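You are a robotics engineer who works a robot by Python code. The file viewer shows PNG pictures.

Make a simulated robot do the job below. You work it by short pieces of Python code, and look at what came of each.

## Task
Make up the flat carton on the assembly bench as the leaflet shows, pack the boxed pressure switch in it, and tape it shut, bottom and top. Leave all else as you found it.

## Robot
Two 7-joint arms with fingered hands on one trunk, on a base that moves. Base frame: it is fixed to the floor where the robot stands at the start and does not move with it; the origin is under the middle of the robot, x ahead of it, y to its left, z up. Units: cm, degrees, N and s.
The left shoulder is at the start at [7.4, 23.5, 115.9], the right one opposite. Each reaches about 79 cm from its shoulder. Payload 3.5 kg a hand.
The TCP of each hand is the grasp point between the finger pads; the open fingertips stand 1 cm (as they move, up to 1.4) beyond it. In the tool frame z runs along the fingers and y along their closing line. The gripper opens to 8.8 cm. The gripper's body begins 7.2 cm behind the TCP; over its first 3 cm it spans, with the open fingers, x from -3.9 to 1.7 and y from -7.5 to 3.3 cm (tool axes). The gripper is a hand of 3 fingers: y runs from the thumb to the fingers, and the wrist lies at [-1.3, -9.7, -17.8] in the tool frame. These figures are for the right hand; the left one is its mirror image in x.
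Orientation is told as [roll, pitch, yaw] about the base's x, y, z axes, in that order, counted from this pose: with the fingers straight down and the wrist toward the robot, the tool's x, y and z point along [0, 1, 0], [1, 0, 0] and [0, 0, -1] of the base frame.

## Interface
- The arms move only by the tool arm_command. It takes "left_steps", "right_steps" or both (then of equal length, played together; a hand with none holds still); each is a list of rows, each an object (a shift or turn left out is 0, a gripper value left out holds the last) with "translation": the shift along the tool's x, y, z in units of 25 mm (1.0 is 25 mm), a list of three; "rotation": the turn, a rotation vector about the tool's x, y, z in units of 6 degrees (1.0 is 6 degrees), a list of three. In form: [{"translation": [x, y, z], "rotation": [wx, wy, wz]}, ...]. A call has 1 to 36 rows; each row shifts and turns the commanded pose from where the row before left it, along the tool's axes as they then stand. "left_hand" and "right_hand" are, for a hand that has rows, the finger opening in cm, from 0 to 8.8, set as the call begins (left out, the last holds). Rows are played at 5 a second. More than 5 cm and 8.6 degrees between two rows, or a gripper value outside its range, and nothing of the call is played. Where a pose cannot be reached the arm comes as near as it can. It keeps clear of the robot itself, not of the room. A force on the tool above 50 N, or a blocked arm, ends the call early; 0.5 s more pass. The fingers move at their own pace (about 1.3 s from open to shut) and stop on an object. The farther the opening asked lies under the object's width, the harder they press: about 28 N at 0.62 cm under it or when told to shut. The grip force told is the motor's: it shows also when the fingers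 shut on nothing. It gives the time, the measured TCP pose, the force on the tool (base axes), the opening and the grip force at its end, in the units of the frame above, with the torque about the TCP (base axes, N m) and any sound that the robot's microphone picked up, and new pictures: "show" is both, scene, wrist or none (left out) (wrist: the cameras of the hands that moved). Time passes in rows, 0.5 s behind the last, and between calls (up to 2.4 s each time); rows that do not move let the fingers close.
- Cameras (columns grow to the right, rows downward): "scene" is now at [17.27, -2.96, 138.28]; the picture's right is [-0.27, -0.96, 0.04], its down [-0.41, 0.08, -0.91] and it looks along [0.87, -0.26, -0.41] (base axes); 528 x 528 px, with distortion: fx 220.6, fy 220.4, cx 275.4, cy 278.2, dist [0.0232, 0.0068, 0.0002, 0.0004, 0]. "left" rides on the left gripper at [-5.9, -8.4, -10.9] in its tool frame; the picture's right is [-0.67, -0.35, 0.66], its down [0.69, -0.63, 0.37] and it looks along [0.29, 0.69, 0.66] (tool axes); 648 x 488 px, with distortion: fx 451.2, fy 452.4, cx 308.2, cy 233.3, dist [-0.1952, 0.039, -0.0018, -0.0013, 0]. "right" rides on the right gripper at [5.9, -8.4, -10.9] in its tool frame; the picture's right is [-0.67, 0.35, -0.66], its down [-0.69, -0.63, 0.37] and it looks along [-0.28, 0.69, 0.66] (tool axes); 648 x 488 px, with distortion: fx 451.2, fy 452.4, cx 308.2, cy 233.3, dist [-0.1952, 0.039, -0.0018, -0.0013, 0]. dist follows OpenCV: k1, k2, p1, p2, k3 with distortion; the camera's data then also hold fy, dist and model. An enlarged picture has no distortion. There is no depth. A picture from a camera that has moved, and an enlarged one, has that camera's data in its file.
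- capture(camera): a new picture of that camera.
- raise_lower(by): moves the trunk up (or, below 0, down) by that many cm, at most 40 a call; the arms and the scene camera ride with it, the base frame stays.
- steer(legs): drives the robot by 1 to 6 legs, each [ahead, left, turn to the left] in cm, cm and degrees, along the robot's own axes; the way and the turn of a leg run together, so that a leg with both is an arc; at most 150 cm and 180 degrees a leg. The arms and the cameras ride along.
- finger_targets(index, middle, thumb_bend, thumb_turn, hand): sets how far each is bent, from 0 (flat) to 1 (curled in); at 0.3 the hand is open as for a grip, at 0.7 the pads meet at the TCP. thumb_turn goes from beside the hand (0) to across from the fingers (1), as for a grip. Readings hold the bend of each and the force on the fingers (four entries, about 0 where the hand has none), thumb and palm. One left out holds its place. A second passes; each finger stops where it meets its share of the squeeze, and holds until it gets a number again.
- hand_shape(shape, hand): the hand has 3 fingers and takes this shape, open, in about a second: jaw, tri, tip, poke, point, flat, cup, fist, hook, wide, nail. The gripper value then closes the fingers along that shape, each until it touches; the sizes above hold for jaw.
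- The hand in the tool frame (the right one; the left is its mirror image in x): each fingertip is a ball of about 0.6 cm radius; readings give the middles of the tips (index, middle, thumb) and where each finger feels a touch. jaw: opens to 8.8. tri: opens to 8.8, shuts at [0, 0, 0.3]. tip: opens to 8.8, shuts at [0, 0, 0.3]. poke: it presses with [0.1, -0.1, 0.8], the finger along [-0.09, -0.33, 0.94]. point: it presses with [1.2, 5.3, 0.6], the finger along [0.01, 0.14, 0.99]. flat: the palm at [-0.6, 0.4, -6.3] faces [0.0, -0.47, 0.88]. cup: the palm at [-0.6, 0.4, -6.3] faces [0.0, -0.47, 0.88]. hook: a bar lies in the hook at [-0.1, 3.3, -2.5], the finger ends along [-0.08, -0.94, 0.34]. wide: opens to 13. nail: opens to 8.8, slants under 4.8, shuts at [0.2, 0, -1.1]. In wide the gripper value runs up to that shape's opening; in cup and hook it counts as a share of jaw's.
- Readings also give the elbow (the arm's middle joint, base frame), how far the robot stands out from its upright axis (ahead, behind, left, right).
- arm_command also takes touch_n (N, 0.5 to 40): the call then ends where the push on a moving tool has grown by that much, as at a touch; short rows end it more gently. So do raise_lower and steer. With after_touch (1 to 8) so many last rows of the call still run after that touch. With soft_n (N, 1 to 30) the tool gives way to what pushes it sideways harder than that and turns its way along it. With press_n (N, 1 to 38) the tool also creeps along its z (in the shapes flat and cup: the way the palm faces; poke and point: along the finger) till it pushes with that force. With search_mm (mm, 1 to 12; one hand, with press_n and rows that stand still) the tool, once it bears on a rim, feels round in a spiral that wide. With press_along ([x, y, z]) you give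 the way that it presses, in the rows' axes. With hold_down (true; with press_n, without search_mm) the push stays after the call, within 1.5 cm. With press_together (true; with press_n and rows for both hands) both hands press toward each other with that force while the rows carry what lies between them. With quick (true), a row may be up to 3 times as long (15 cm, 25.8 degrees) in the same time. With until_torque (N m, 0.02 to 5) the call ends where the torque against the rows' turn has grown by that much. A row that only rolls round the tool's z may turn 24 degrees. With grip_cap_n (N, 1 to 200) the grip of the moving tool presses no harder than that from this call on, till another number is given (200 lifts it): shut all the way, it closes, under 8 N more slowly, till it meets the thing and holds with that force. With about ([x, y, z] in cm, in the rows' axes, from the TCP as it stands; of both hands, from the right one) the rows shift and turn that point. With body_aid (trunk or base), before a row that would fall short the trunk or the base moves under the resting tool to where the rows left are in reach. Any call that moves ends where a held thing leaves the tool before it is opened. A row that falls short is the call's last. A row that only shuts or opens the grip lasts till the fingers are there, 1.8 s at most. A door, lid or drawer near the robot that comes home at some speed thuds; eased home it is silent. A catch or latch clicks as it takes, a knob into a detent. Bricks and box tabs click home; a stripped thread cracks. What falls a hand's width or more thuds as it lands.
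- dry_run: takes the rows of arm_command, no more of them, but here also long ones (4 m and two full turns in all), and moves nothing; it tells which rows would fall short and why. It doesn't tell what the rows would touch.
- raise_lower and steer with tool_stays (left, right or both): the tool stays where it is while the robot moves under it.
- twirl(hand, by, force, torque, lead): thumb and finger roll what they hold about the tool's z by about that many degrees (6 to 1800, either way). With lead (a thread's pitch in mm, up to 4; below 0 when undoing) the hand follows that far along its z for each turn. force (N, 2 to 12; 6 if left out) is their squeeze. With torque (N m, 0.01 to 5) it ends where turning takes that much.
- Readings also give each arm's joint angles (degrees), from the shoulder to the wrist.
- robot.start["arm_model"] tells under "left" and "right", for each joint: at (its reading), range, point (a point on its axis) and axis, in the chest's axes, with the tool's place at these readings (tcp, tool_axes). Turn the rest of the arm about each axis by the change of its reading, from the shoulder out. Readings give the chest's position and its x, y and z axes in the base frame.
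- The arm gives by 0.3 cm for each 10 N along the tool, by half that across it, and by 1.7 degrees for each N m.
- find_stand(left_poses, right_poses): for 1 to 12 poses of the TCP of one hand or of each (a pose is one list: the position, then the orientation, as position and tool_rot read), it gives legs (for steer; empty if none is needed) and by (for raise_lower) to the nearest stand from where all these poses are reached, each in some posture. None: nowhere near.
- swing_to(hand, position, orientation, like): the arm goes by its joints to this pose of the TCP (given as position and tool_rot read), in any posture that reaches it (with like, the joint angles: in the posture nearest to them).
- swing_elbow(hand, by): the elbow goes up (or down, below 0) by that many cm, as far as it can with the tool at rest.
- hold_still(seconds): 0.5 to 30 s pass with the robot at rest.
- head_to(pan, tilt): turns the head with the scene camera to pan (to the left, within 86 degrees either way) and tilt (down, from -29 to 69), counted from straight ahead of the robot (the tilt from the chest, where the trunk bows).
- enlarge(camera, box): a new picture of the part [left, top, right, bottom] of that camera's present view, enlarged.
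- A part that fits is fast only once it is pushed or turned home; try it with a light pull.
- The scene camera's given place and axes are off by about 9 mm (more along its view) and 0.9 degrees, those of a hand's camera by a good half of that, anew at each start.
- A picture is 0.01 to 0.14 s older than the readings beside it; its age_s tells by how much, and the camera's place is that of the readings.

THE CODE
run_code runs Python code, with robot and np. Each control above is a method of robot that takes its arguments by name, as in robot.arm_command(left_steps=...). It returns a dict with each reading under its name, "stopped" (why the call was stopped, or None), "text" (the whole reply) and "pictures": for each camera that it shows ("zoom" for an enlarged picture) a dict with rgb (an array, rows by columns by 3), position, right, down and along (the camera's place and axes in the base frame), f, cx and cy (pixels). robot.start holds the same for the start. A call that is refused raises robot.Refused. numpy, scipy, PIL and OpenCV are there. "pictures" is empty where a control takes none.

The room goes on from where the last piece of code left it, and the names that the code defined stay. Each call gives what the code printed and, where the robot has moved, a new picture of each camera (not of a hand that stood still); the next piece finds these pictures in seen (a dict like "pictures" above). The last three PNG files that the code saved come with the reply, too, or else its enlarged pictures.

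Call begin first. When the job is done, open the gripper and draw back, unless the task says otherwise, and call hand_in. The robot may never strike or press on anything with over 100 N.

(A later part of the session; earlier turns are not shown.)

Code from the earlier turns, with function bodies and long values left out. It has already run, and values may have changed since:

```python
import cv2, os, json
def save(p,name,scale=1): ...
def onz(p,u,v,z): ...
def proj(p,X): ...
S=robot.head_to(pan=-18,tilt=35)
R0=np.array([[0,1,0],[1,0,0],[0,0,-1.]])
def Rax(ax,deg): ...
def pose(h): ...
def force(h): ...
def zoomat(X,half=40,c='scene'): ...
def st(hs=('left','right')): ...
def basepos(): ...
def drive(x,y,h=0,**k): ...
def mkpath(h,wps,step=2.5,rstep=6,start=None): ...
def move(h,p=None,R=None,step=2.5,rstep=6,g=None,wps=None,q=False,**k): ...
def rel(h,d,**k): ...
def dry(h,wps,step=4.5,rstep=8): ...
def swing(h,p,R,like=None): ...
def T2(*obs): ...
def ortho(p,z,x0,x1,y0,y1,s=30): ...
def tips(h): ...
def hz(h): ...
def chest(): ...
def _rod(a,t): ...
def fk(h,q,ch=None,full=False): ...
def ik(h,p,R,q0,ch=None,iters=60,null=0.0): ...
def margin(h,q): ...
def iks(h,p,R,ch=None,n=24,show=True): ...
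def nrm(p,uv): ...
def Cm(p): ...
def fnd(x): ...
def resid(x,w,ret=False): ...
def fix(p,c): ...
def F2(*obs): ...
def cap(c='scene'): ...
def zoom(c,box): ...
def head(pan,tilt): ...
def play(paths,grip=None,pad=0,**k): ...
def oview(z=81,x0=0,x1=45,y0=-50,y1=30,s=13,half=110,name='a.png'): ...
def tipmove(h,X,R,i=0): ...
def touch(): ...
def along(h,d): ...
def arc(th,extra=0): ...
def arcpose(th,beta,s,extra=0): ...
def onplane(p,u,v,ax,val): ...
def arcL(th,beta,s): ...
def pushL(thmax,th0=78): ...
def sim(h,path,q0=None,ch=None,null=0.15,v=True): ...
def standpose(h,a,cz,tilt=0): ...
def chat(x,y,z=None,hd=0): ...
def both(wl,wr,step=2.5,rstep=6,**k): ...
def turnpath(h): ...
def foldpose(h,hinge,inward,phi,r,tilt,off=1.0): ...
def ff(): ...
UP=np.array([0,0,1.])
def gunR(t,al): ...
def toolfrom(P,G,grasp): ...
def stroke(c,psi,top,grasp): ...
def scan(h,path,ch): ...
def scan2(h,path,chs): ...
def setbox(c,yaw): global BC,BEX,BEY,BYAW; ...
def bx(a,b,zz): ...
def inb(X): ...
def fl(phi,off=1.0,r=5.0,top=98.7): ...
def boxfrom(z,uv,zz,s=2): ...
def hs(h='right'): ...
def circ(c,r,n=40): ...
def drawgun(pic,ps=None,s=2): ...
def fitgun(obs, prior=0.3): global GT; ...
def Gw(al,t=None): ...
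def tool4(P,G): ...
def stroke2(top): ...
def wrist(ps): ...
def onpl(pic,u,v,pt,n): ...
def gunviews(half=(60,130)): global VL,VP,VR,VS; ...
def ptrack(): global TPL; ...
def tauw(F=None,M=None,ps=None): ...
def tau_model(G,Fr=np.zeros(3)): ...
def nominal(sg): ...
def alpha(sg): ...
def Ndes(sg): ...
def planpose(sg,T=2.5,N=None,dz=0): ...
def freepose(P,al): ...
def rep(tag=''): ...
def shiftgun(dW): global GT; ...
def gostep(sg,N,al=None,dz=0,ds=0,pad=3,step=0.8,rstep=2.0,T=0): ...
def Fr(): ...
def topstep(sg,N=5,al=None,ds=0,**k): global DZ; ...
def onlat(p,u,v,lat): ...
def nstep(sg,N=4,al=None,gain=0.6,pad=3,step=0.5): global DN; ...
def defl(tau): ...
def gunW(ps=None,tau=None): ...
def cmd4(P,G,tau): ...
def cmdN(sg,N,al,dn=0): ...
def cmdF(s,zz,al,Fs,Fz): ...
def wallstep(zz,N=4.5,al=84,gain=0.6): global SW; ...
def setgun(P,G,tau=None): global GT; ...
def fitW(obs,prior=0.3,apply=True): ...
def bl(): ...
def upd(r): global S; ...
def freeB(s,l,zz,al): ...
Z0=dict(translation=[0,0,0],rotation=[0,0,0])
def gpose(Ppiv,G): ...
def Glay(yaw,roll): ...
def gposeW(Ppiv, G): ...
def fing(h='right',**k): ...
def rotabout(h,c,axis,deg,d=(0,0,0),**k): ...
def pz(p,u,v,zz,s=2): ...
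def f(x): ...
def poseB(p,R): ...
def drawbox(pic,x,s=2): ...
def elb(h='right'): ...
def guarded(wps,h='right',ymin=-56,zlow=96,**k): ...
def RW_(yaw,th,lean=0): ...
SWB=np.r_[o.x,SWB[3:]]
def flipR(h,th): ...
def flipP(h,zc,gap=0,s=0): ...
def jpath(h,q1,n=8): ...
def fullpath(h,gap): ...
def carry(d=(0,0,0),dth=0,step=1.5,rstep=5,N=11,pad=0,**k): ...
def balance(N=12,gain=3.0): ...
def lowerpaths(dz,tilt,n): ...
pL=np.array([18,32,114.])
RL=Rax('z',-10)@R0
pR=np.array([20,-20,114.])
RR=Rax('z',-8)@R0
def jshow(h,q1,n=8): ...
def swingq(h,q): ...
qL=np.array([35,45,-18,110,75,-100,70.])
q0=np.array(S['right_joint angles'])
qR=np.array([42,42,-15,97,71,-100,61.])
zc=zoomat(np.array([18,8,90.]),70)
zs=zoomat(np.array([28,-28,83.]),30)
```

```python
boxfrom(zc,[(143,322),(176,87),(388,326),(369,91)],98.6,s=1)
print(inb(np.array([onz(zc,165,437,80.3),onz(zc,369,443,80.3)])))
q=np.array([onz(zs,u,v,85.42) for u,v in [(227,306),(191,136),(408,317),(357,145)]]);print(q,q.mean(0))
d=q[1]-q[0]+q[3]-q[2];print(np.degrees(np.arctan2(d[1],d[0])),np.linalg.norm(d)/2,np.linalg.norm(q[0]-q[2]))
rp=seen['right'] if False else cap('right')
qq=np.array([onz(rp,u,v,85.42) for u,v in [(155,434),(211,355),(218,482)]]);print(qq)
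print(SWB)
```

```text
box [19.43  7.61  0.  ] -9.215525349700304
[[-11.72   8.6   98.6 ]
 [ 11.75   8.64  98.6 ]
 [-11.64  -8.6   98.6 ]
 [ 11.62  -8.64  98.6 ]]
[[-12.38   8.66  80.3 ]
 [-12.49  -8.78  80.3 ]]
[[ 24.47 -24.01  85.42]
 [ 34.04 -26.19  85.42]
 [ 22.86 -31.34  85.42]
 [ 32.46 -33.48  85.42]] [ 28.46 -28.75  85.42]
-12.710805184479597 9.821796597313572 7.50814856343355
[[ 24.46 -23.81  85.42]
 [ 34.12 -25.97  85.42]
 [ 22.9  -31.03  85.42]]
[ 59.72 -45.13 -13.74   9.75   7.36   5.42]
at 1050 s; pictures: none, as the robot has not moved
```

```python
setbox((19.25,7.62),-9.2)
SWB=np.array([28.47,-28.65,-12.7,9.75,7.36,5.42])
Rpick=RW_(SWB[2],0);ppick=np.array([SWB[0],SWB[1],84.3])
Rplace=Rax('z',BYAW)@R0;pplace=bx(4.2,-1.8,85.2)
print(Rpick.round(2),chest()[0],basepos())
for (x,y,z) in [(-29,-2,120),(-29,2,118),(-29,-6,118),(-29,5,116)]:
    ch=chat(x,y,z,0);print(x,y,z)
    path=[(ppick+UP*12,Rpick),(ppick,Rpick),(ppick+UP*22,Rpick),(pplace+UP*22,Rplace),(pplace,Rplace)]
    for r in scan2('right',path,[ch]*5)[:3]:
        print('  err',round(r[0],2),'m',round(r[1]),[o[0].round(0).tolist() for o in r[2][:1]],[o[2][3].round(0).tolist() for o in r[2]])
```

```text
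box [19.25  7.62  0.  ] -9.2
[[-0.98  0.22  0.  ]
 [ 0.22  0.98  0.  ]
 [ 0.    0.   -1.  ]] [-32.95  15.22 131.61] [-30.98  15.16  -8.3 ]
-29 -2 120
  err 0.0 m 27 [[53.0, 27.0, -10.0, 33.0, 98.0, -98.0, -56.0]] [[-1.0, -35.0, 107.0], [0.0, -40.0, 115.0], [5.0, -22.0, 125.0], [1.0, -20.0, 108.0]]
  err 35.18 m 0 [[64.0, 40.0, -75.0, 34.0, -71.0, 74.0, 71.0]] [[1.0, -38.0, 112.0], [-1.0, -43.0, 124.0], [4.0, -23.0, 115.0], [-6.0, -24.0, 98.0]]
  err 77.86 m 0 [[72.0, 7.0, 103.0, 34.0, 105.0, 107.0, 32.0]] [[3.0, -27.0, 111.0], [5.0, -21.0, 124.0], [-14.0, -2.0, 138.0], [-10.0, -2.0, 135.0]]
-29 2 118
  err 0.01 m 27 [[55.0, 30.0, -6.0, 29.0, 98.0, -103.0, -58.0]] [[-0.0, -32.0, 106.0], [0.0, -37.0, 115.0], [4.0, -22.0, 125.0], [2.0, -21.0, 107.0]]
  err 33.43 m 0 [[65.0, 42.0, -75.0, 30.0, -71.0, 81.0, 65.0]] [[0.0, -35.0, 111.0], [-1.0, -39.0, 123.0], [4.0, -22.0, 114.0], [-5.0, -23.0, 97.0]]
  err 56.54 m 0 [[72.0, 14.0, 103.0, 30.0, 102.0, 110.0, 30.0]] [[3.0, -26.0, 110.0], [5.0, -21.0, 123.0], [-14.0, 2.0, 136.0], [-8.0, 1.0, 131.0]]
-29 -6 118
  err 0.0 m 20 [[51.0, 27.0, -18.0, 44.0, 102.0, -96.0, -46.0]] [[-1.0, -39.0, 104.0], [1.0, -43.0, 114.0], [4.0, -22.0, 124.0], [1.0, -20.0, 108.0]]
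  err 34.96 m 0 [[66.0, 42.0, -76.0, 45.0, -71.0, 69.0, 82.0]] [[1.0, -43.0, 111.0], [-0.0, -46.0, 123.0], [4.0, -23.0, 116.0], [-4.0, -25.0, 99.0]]
  err 91.14 m 0 [[76.0, -1.0, 104.0, 45.0, 101.0, 110.0, 30.0]] [[3.0, -26.0, 110.0], [4.0, -22.0, 124.0], [-14.0, -5.0, 136.0], [-12.0, -6.0, 135.0]]
-29 5 116
  err 0.01 m 22 [[58.0, 32.0, -2.0, 24.0, 97.0, -107.0, -59.0]] [[0.0, -30.0, 106.0], [1.0, -34.0, 115.0], [4.0, -22.0, 125.0], [3.0, -21.0, 106.0]]
  err 31.77 m 0 [[67.0, 43.0, -75.0, 25.0, -72.0, 87.0, 59.0]] [[1.0, -32.0, 110.0], [-1.0, -36.0, 122.0], [4.0, -22.0, 113.0], [-4.0, -23.0, 96.0]]
  err 46.89 m 0 [[72.0, 19.0, 102.0, 25.0, 101.0, 112.0, 29.0]] [[3.0, -25.0, 109.0], [4.0, -21.0, 122.0], [-13.0, 5.0, 134.0], [-7.0, 4.0, 128.0]]
at 1050 s; pictures: none, as the robot has not moved
```

```python
move('left',[20,38,120],None)
drive(-29,-1,0)
upd(robot.raise_lower(by=float(119-chest()[0][2])));st();print(chest()[0])
move('right',ppick+UP*14,Rpick,g=8.8);print(S['right_joint angles'])
```

```text
left p [ 20.15  37.86 120.2 ] rpy [ -9.8  -1.8 -11.4] F [-0.66  0.54  0.7 ] M [-0.03  0.   -0.02] w 4.41 gf 0.0 elb [ -7.  61. 123.]
base [-28.34  -1.43  -0.1 ] None
left p [ 18.18  28.73 107.71] rpy [-9.8 -1.8 -3.1] F [0.89 0.75 0.3 ] M [-0.02 -0.02  0.01] w 4.41 gf 0.0 elb [-15.  51. 121.]
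right p [ 27.6  -27.44 102.41] rpy [ 5.7 -4.2  0.2] F [0.  0.  0.9] M [ 0.01 -0.01 -0.02] w 4.55 gf 0.0 elb [ -5. -48. 110.]
[-28.47  -1.06 118.8 ]
right p [ 28.58 -28.42  98.07] rpy [ 0.2 -0.1 77.2] F [ 0.42  0.6  -0.1 ] M [-0.01 -0.04  0.01] w 8.77 gf 0.0 elb [ -0. -43. 110.]
[57.6, 49.1, -25.6, 66.4, 125.2, -105.0, -26.5]
at 1059 s; pictures: scene, right, left
```

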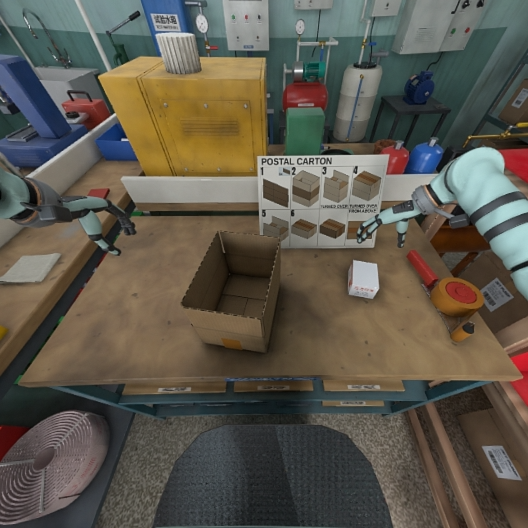

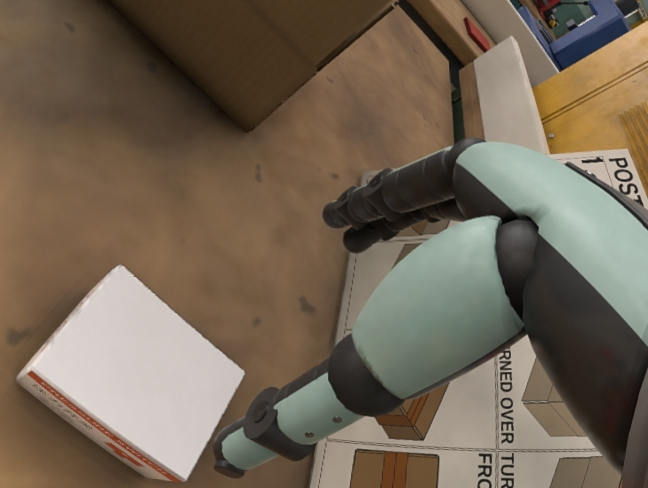

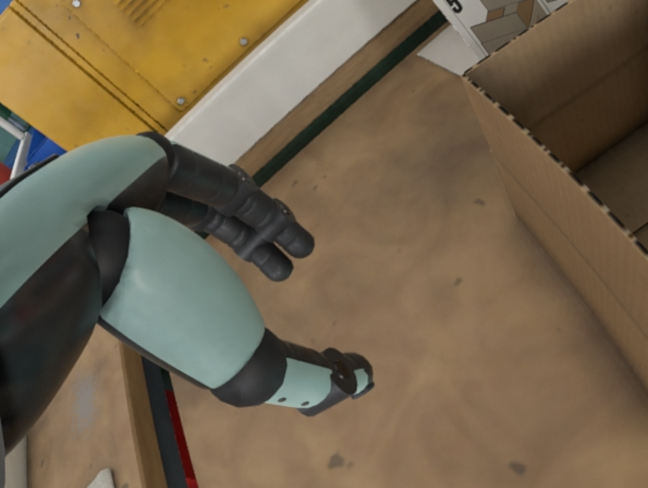

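```python
rp=cap('right')
q=np.array([onz(rp,u,v,85.42) for u,v in [(120,265),(245,372),(27,370),(184,480)]]);print(q,q.mean(0))
d=q[1]-q[0]+q[3]-q[2];print(np.degrees(np.arctan2(d[1],d[0])),np.linalg.norm(d)/2,np.linalg.norm(q[0]-q[2]))
move('right',ppick+UP*3.2,Rpick,step=2,pad=1);print(tips('right'))
save(drawbox(cap('right'),SWB),'a.png')
```

```text
[[ 24.43 -24.04  85.42]
 [ 34.11 -26.15  85.42]
 [ 22.69 -31.4   85.42]
 [ 32.36 -33.33  85.42]] [ 28.4  -28.73  85.42]
-11.817832130896889 9.88155163931664 7.565154224478861
right p [ 28.45 -28.73  87.25] rpy [ 0.3 -0.1 77.2] F [-0.98 -0.4  -0.2 ] M [-0.03 -0.01 -0.03] w 8.77 gf 0.2 elb [ -1. -41. 106.]
[[ 28.99 -23.78  87.04]
 [ 30.36 -24.22  86.87]
 [ 27.3  -33.63  87.09]]
at 1061 s; pictures: scene, right, a.png
```

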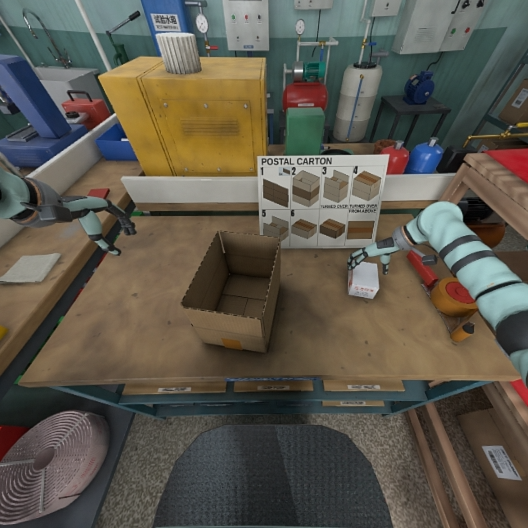

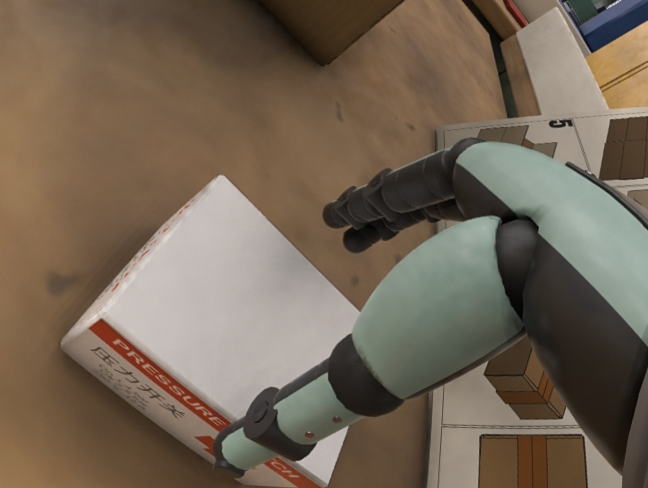

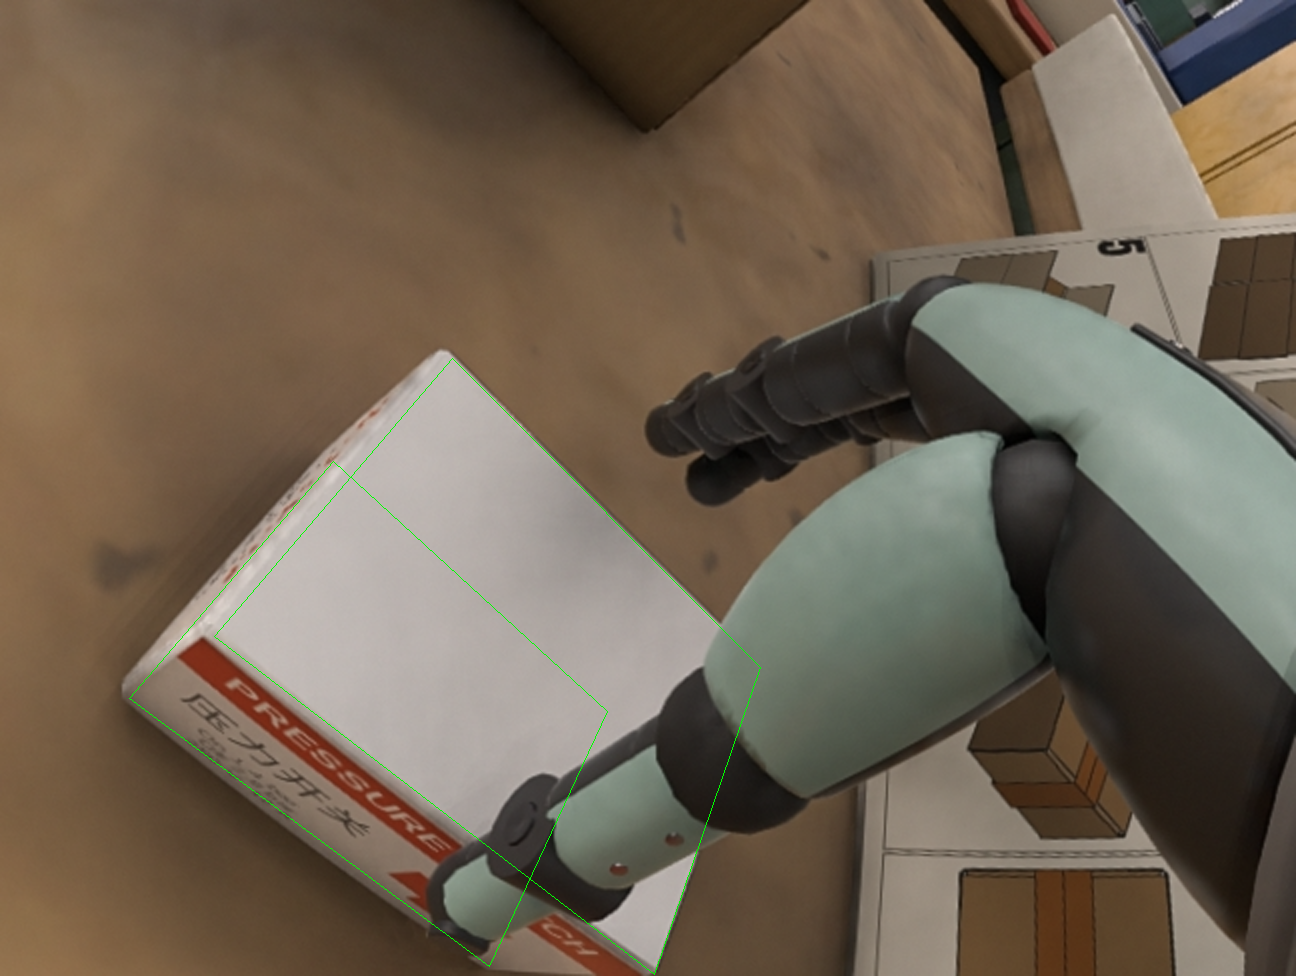

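```python
move('right',ppick+[-0.15,-0.05,0.0],Rpick,step=0.6,pad=1,touch_n=4);print(tips('right'),S['right_finger forces'])
```

```text
right p [ 28.25 -28.73  84.55] rpy [-0.3  0.3 77.4] F [ 0.5  -0.38  0.7 ] M [0.   0.04 0.  ] w 8.77 gf 0.1 elb [ -1. -40. 104.]
[[ 28.77 -23.79  84.3 ]
 [ 30.14 -24.22  84.15]
 [ 27.11 -33.64  84.43]] [0.0, 0.1, 0.0, 0.0, 0.0, 0.0]
at 1062 s; pictures: scene, right
```

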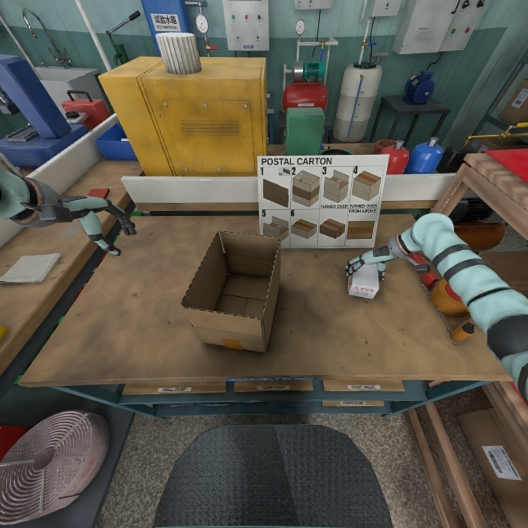

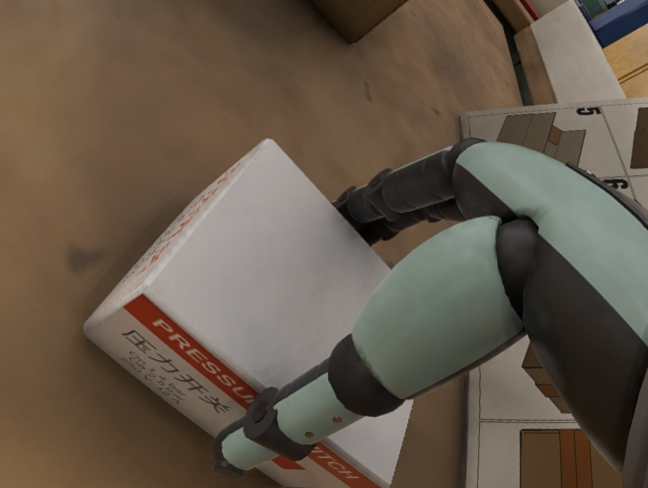

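```python
move('right',ppick+[-0.1,-0.0,-0.2],Rpick,step=0.3,pad=2,touch_n=4)
upd(robot.arm_command(right_steps=[Z0]*7,right_hand=4.0,grip_cap_n=24));st('right');print(tips('right'),S['right_finger forces'])
rel('right',[0,0,1.5],step=0.4,pad=3);print(tips('right'),S['right_finger forces'])
upd(robot.hold_still(seconds=1.5));st('right');print(S['right_finger forces'])
```

```text
right p [ 28.37 -28.68  84.26] rpy [-0.2 -0.1 77.3] F [ 0.25 -0.19 -0.4 ] M [-0.04 -0.02  0.01] w 8.21 gf 0.0 elb [ -1. -39. 104.]
right p [ 28.35 -28.71  84.27] rpy [-0.2 -0.1 77.3] F [-1.03 -2.08  0.3 ] M [-0.04  0.03 -0.01] w 6.89 gf 23.8 elb [ -1. -39. 104.]
[[ 28.82 -24.48  83.99]
 [ 30.06 -24.8   83.97]
 [ 27.43 -32.74  84.  ]] [18.8, 8.0, 0.0, 0.0, 28.0, 0.1]
right p [ 28.35 -28.73  85.49] rpy [-0.2 -0.1 77.3] F [ 0.42  0.6  -4.1 ] M [ 0.02 -0.02  0.02] w 6.9 gf 24.3 elb [ -2. -40. 105.]
[[ 28.81 -24.5   85.21]
 [ 30.05 -24.82  85.19]
 [ 27.44 -32.67  85.3 ]] [19.1, 8.2, 0.1, 0.0, 26.8, 0.0]
right p [ 28.35 -28.72  85.48] rpy [-0.2 -0.1 77.3] F [-0.51  0.07 -3.  ] M [ 0.02 -0.02 -0.03] w 6.9 gf 24.3 elb [ -2. -40. 105.]
[19.1, 8.1, 0.0, 0.0, 26.9, 0.0]
at 1068 s; pictures: scene, right
```

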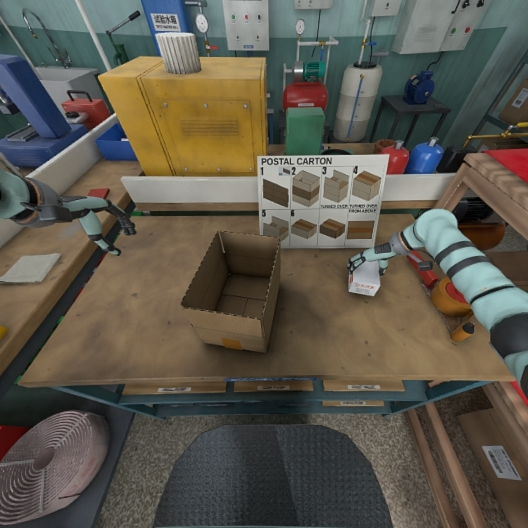

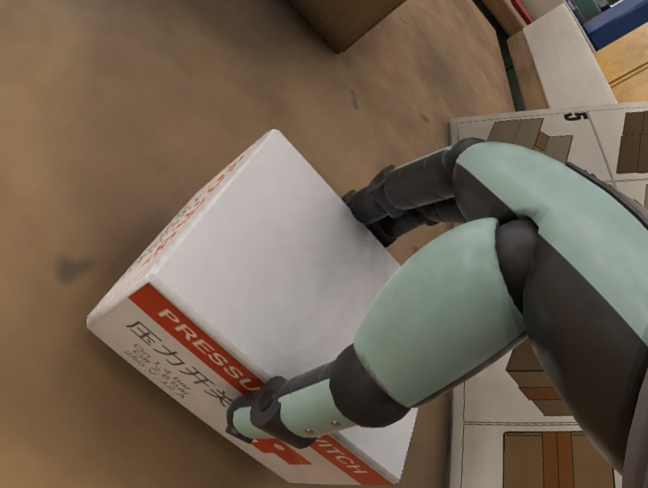

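```python
p1=np.array([26,-24,88.]);p2=np.array([24,-18,106.])
wps=[(ppick+UP*3.5,Rpick),(p1,Rplace),(p2,Rplace),(pplace+UP*21,Rplace)]
dry('right',wps)
move('right',wps=wps[:2],step=1.5,rstep=4);print(S['right_finger forces'])
move('right',wps=wps[2:],step=1.8,rstep=4,pad=1);print(S['right_finger forces'],S['right_joint angles'])
```

```text
every row is in reach
right fingertips at the last pose, as now bent (base frame): [[221.0, -29.6, 106.0], [221.3, -31.0, 106.0], [213.1, -31.5, 106.2]]
right p [ 26.   -23.93  88.13] rpy [ 0.1  0.2 -9.2] F [ 0.38  0.5  -3.3 ] M [-0.03  0.   -0.03] w 6.9 gf 23.9 elb [ -6. -41. 100.]
[18.2, 8.0, 0.1, 0.0, 25.7, 0.0]
right p [ 23.15   5.13 106.41] rpy [-0.2 -0.1 -9.1] F [ 0.35  0.09 -3.  ] M [-0.04  0.   -0.04] w 6.95 gf 24.7 elb [  7. -21. 115.]
[17.9, 8.0, 0.0, 0.0, 26.2, 0.0] [83.7, 12.9, -50.4, 86.2, 87.9, -138.4, 130.7]
at 1079 s; pictures: scene, right
```

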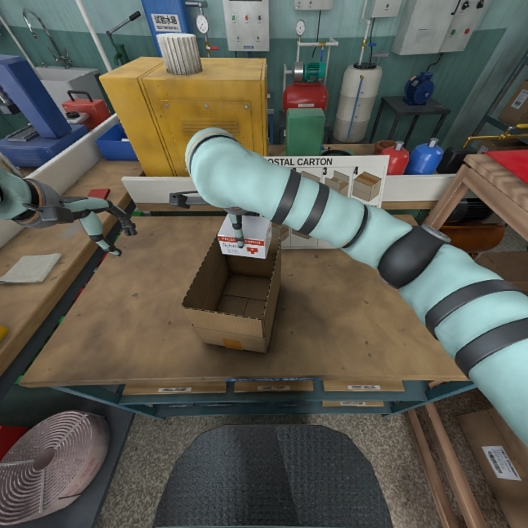

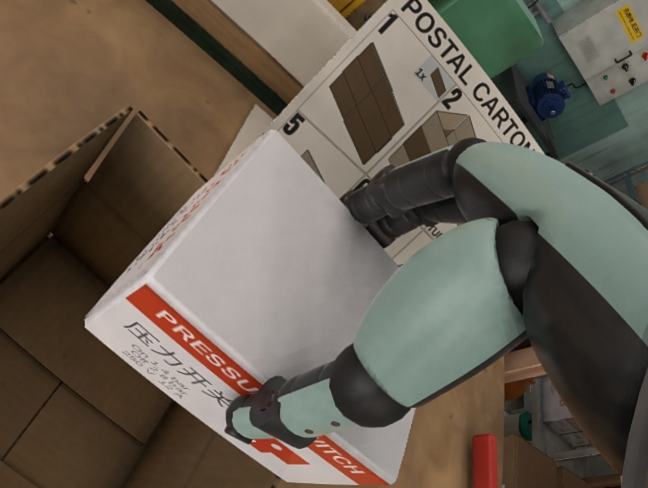

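```python
def drawcarton(pic,s=2,top=98.6):
    im=cv2.resize(pic['rgb'],None,fx=s,fy=s,interpolation=cv2.INTER_CUBIC)
    for zz,L,Wd in [(top,11.85,8.65),(80,12.05,8.85)]:
        C=[bx(a*L,b*Wd,zz) for a,b in [(-1,-1),(-1,1),(1,1),(1,-1),(-1,-1)]]
        X=np.array([C[i]+(C[i+1]-C[i])*f_ for i in range(4) for f_ in np.linspace(0,1,8)])
        cv2.polylines(im,[((proj(pic,X)+.5)*s-.5).round().astype(np.int32)],True,(0,255,0),1)
    return im
save(drawcarton(zoomat(bx(0,0,92),70)),'a.png')
upd(robot.swing_elbow(hand='right',by=12));st('right');print(S['right_joint angles'])
o=sim('right',mkpath('right',[(pplace,Rplace)]),null=0.0);print(o[-1][2].round(0))
```

```text
right p [ 22.94   5.24 106.52] rpy [-0.2 -0.1 -9.1] F [-0.09  0.66 -3.6 ] M [ 0.    0.   -0.04] w 6.95 gf 23.7 elb [  7. -23. 127.]
[105.6, 23.8, -79.9, 87.0, 97.9, -106.0, 129.1]
right worst err 0.0 min margin 36 end q [ 85.  13. -91.  76.  70. -88. 129.] elbow [  6. -20. 113.]
[[-25. -18. 119.]
 [-23. -24. 120.]
 [-14. -24. 118.]
 [  6. -20. 113.]
 [ 11. -13. 110.]
 [ 13.   5. 103.]
 [ 17.   5.  99.]]
at 1080 s; pictures: scene, a.png
```

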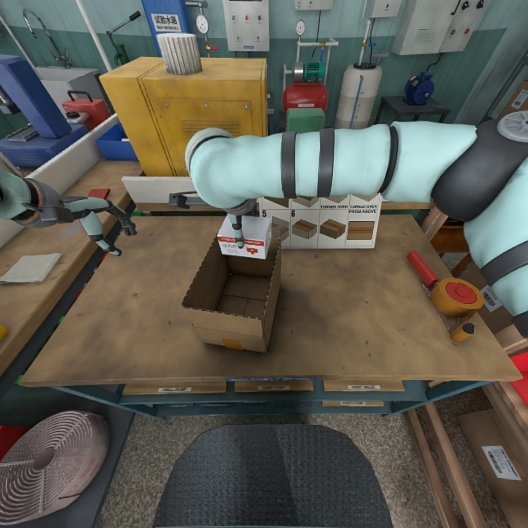

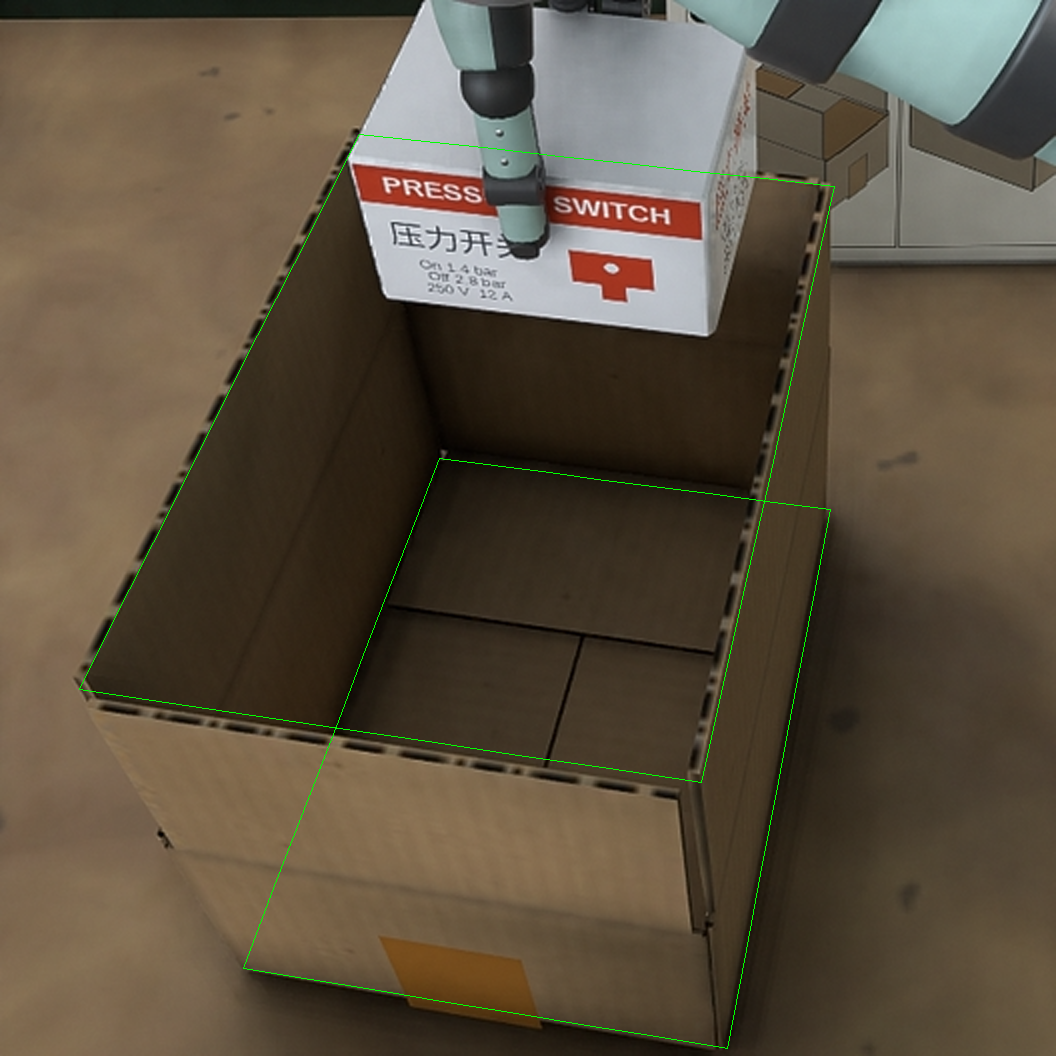

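```python
sc=cap('scene');p,R=pose('right');cam=p+R@[5.9,-8.4,-10.9];print(inb(cam),proj(sc,cam))
print(inb(onz(sc,170,198,cam[2])),inb(onz(sc,170,198,cam[2]+2)))
zoomat(cam,40)
move('right',pplace+UP*9,Rplace,step=1.0,touch_n=3,pad=1);print(inb(pose('right')[0]))
```

```text
[ -4.4    4.16 117.38] [[188.75 205.9 ]]
[ -2.83   8.04 117.38] [ -5.78   5.81 119.38]
right p [23.16  5.34 93.83] rpy [ 0.2 -0.  -9.1] F [-0.56  0.51 -3.3 ] M [0.   0.01 0.  ] w 6.99 gf 23.9 elb [  8. -22. 119.]
[ 4.22 -1.62 93.83]
at 1086 s; pictures: scene, right, 1065_zoom.png
```

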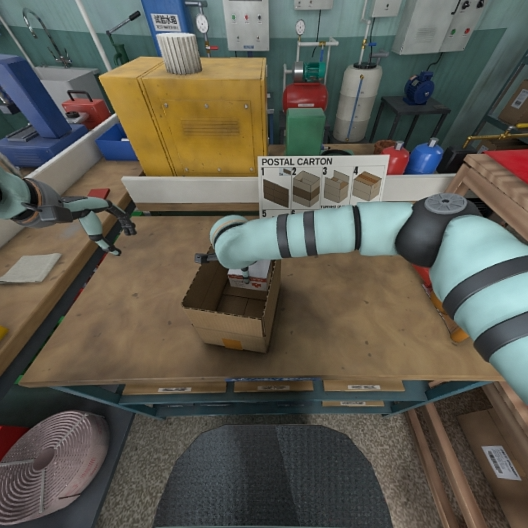

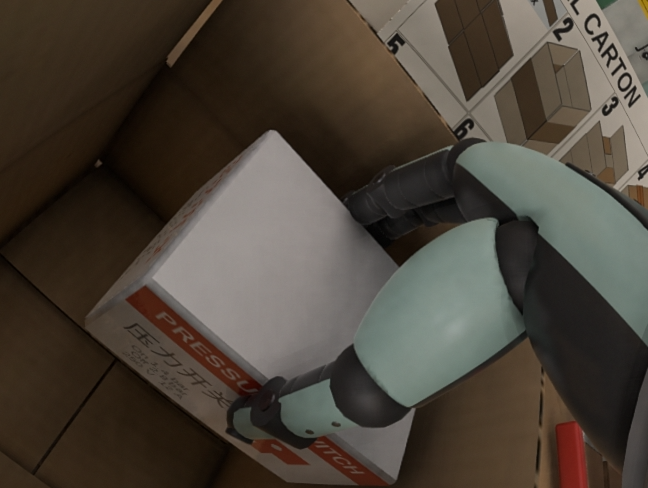

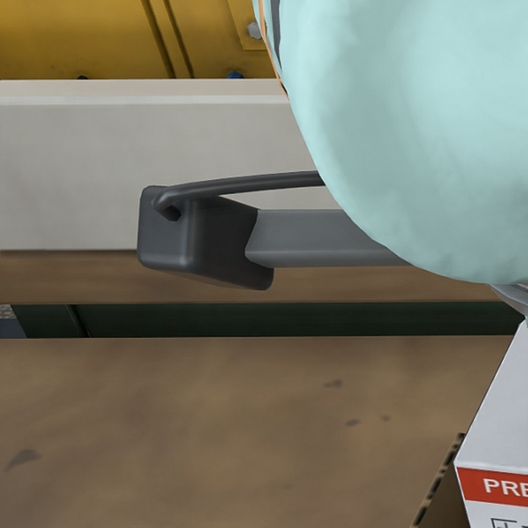

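```python
pplace=bx(4.2,-2.15,85.2)
move('right',pplace+UP*4,Rplace,step=0.8,touch_n=2.5,pad=1);print(inb(pose('right')[0]))
if not S['stopped']:
    move('right',pplace+UP*1.0,Rplace,step=0.5,touch_n=2.5,pad=1);print(inb(pose('right')[0]))
zoomat(bx(0,0,95),60);
```

```text
right p [23.02  4.46 89.19] rpy [-0.   0.1 -9.1] F [-0.2  -0.57 -2.4 ] M [0.03 0.01 0.  ] w 6.99 gf 24.4 elb [  7. -22. 116.]
[ 4.23 -2.52 89.19]
right p [23.09  5.1  86.34] rpy [-0.   0.1 -9.1] F [ 0.6   0.22 -2.9 ] M [ 0.03 -0.   -0.01] w 6.99 gf 24.0 elb [  7. -21. 114.]
[ 4.19 -1.87 86.34]
at 1090 s; pictures: scene, right, 1071_zoom.png
```

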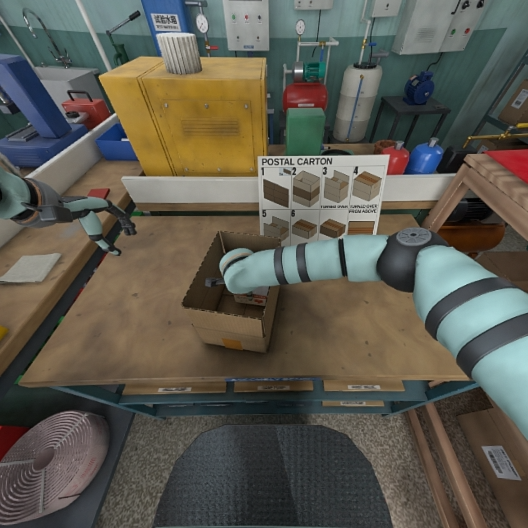

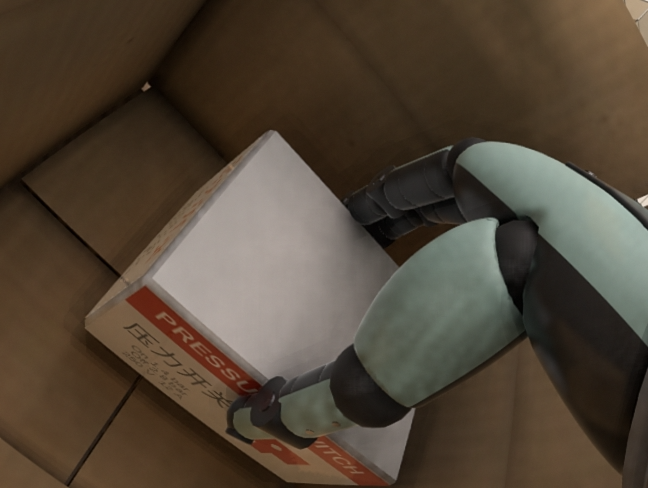

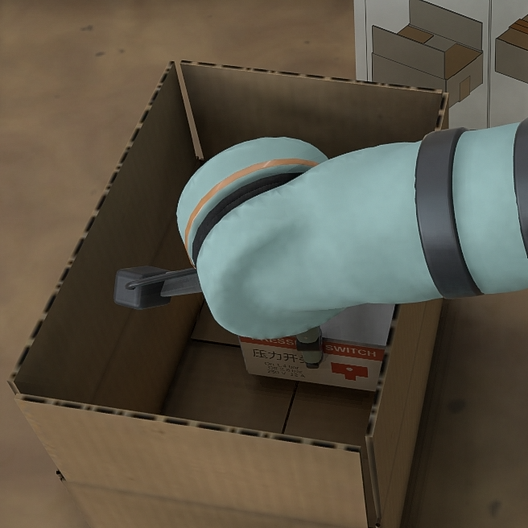

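```python
p=pose('right')[0]
move('right',[p[0],p[1],84.6],None,step=0.25,touch_n=2.5,pad=1)
upd(robot.hold_still(seconds=0.8));st('right')
```

```text
right p [23.19  5.   84.99] rpy [-0.   0.1 -9.1] F [ 0.53 -0.29 -1.7 ] M [-0.02 -0.03 -0.05] w 6.99 gf 24.0 elb [  7. -21. 113.]
STOPPED stopped in row 7 (right hand): the force on the tool changed by as much as was asked; the commanded pose now lies on the row's line, as far along as the tool got
right p [23.18  5.   84.99] rpy [-0.   0.1 -9.1] F [-0.02  0.85 -2.9 ] M [ 0.01 -0.01  0.02] w 6.99 gf 24.0 elb [  7. -21. 113.]
at 1093 s; pictures: scene, right
```

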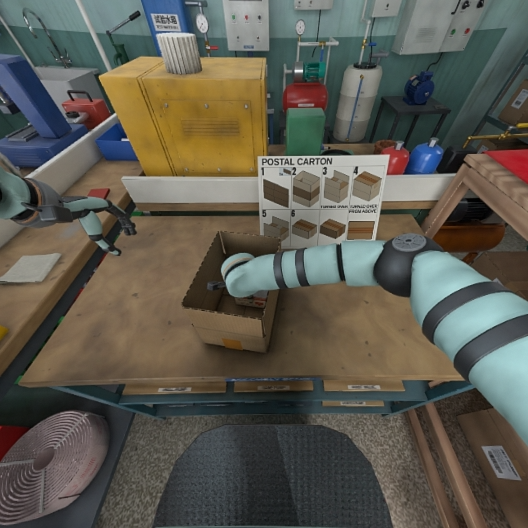

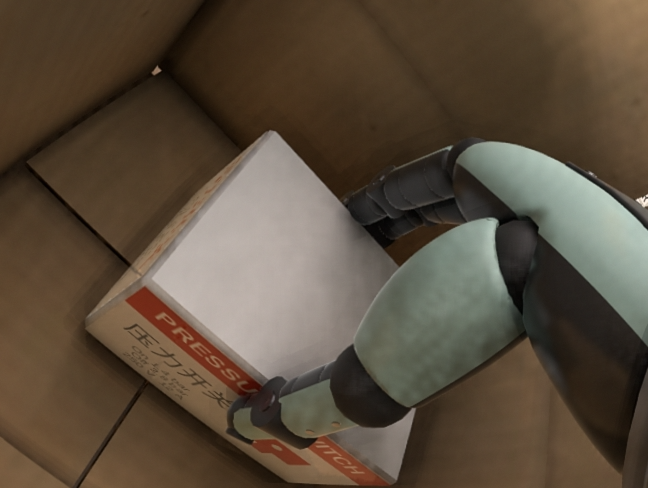

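```python
for i in range(4):
    upd(robot.arm_command(right_steps=[dict(translation=[0,0,0.04])]+[Z0]*4));st('right')
    if force('right')[2]>-0.5: break
```

```text
right p [23.11  4.9  84.86] rpy [ 0.   0.  -9.1] F [1.51 1.91 0.6 ] M [-0.03 -0.05 -0.02] w 6.99 gf 23.9 elb [  6. -21. 114.]
at 1094 s; pictures: scene
```

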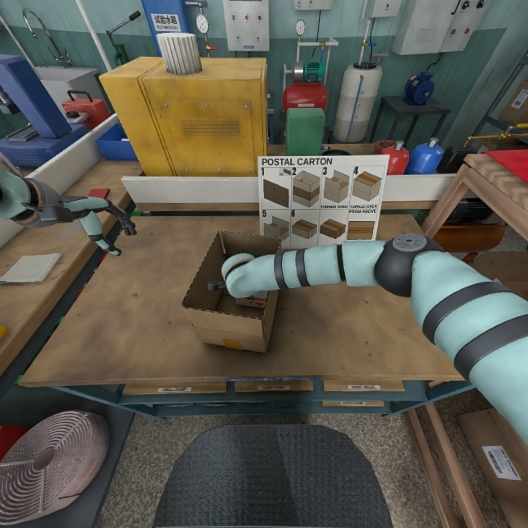

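```python
upd(robot.arm_command(right_steps=[Z0]*6,right_hand=8.6));st('right');print(S['right_finger forces'])
p=pose('right')[0]
move('right',p+UP*3,None,step=0.5,touch_n=3,pad=1)
if not S['stopped']:
    move('right',p+UP*9,None,step=1.0,touch_n=3)
if not S['stopped']:
    move('right',p+UP*22,None,step=2)
```

```text
right p [23.12  4.89 84.88] rpy [-0.   0.1 -9.1] F [0.57 0.44 0.  ] M [ 0.02  0.   -0.01] w 8.61 gf 0.0 elb [  6. -21. 114.]
[0.1, 0.0, 0.1, 0.0, 0.1, 0.1]
right p [23.07  4.93 87.82] rpy [-0.   0.1 -9.1] F [-0.74 -0.91  0.4 ] M [-0.01  0.01  0.03] w 8.68 gf 0.1 elb [  7. -22. 115.]
right p [23.18  4.89 93.86] rpy [ 0.   0.  -9.1] F [0.1 0.6 0.2] M [0.01 0.03 0.  ] w 8.68 gf 0.0 elb [  7. -22. 118.]
right p [ 23.28   5.05 106.78] rpy [-0.   0.1 -9.1] F [ 0.25 -0.19 -0.2 ] M [ 0.03 -0.01  0.02] w 8.68 gf 0.1 elb [  7. -23. 126.]
at 1103 s; pictures: scene, right
```

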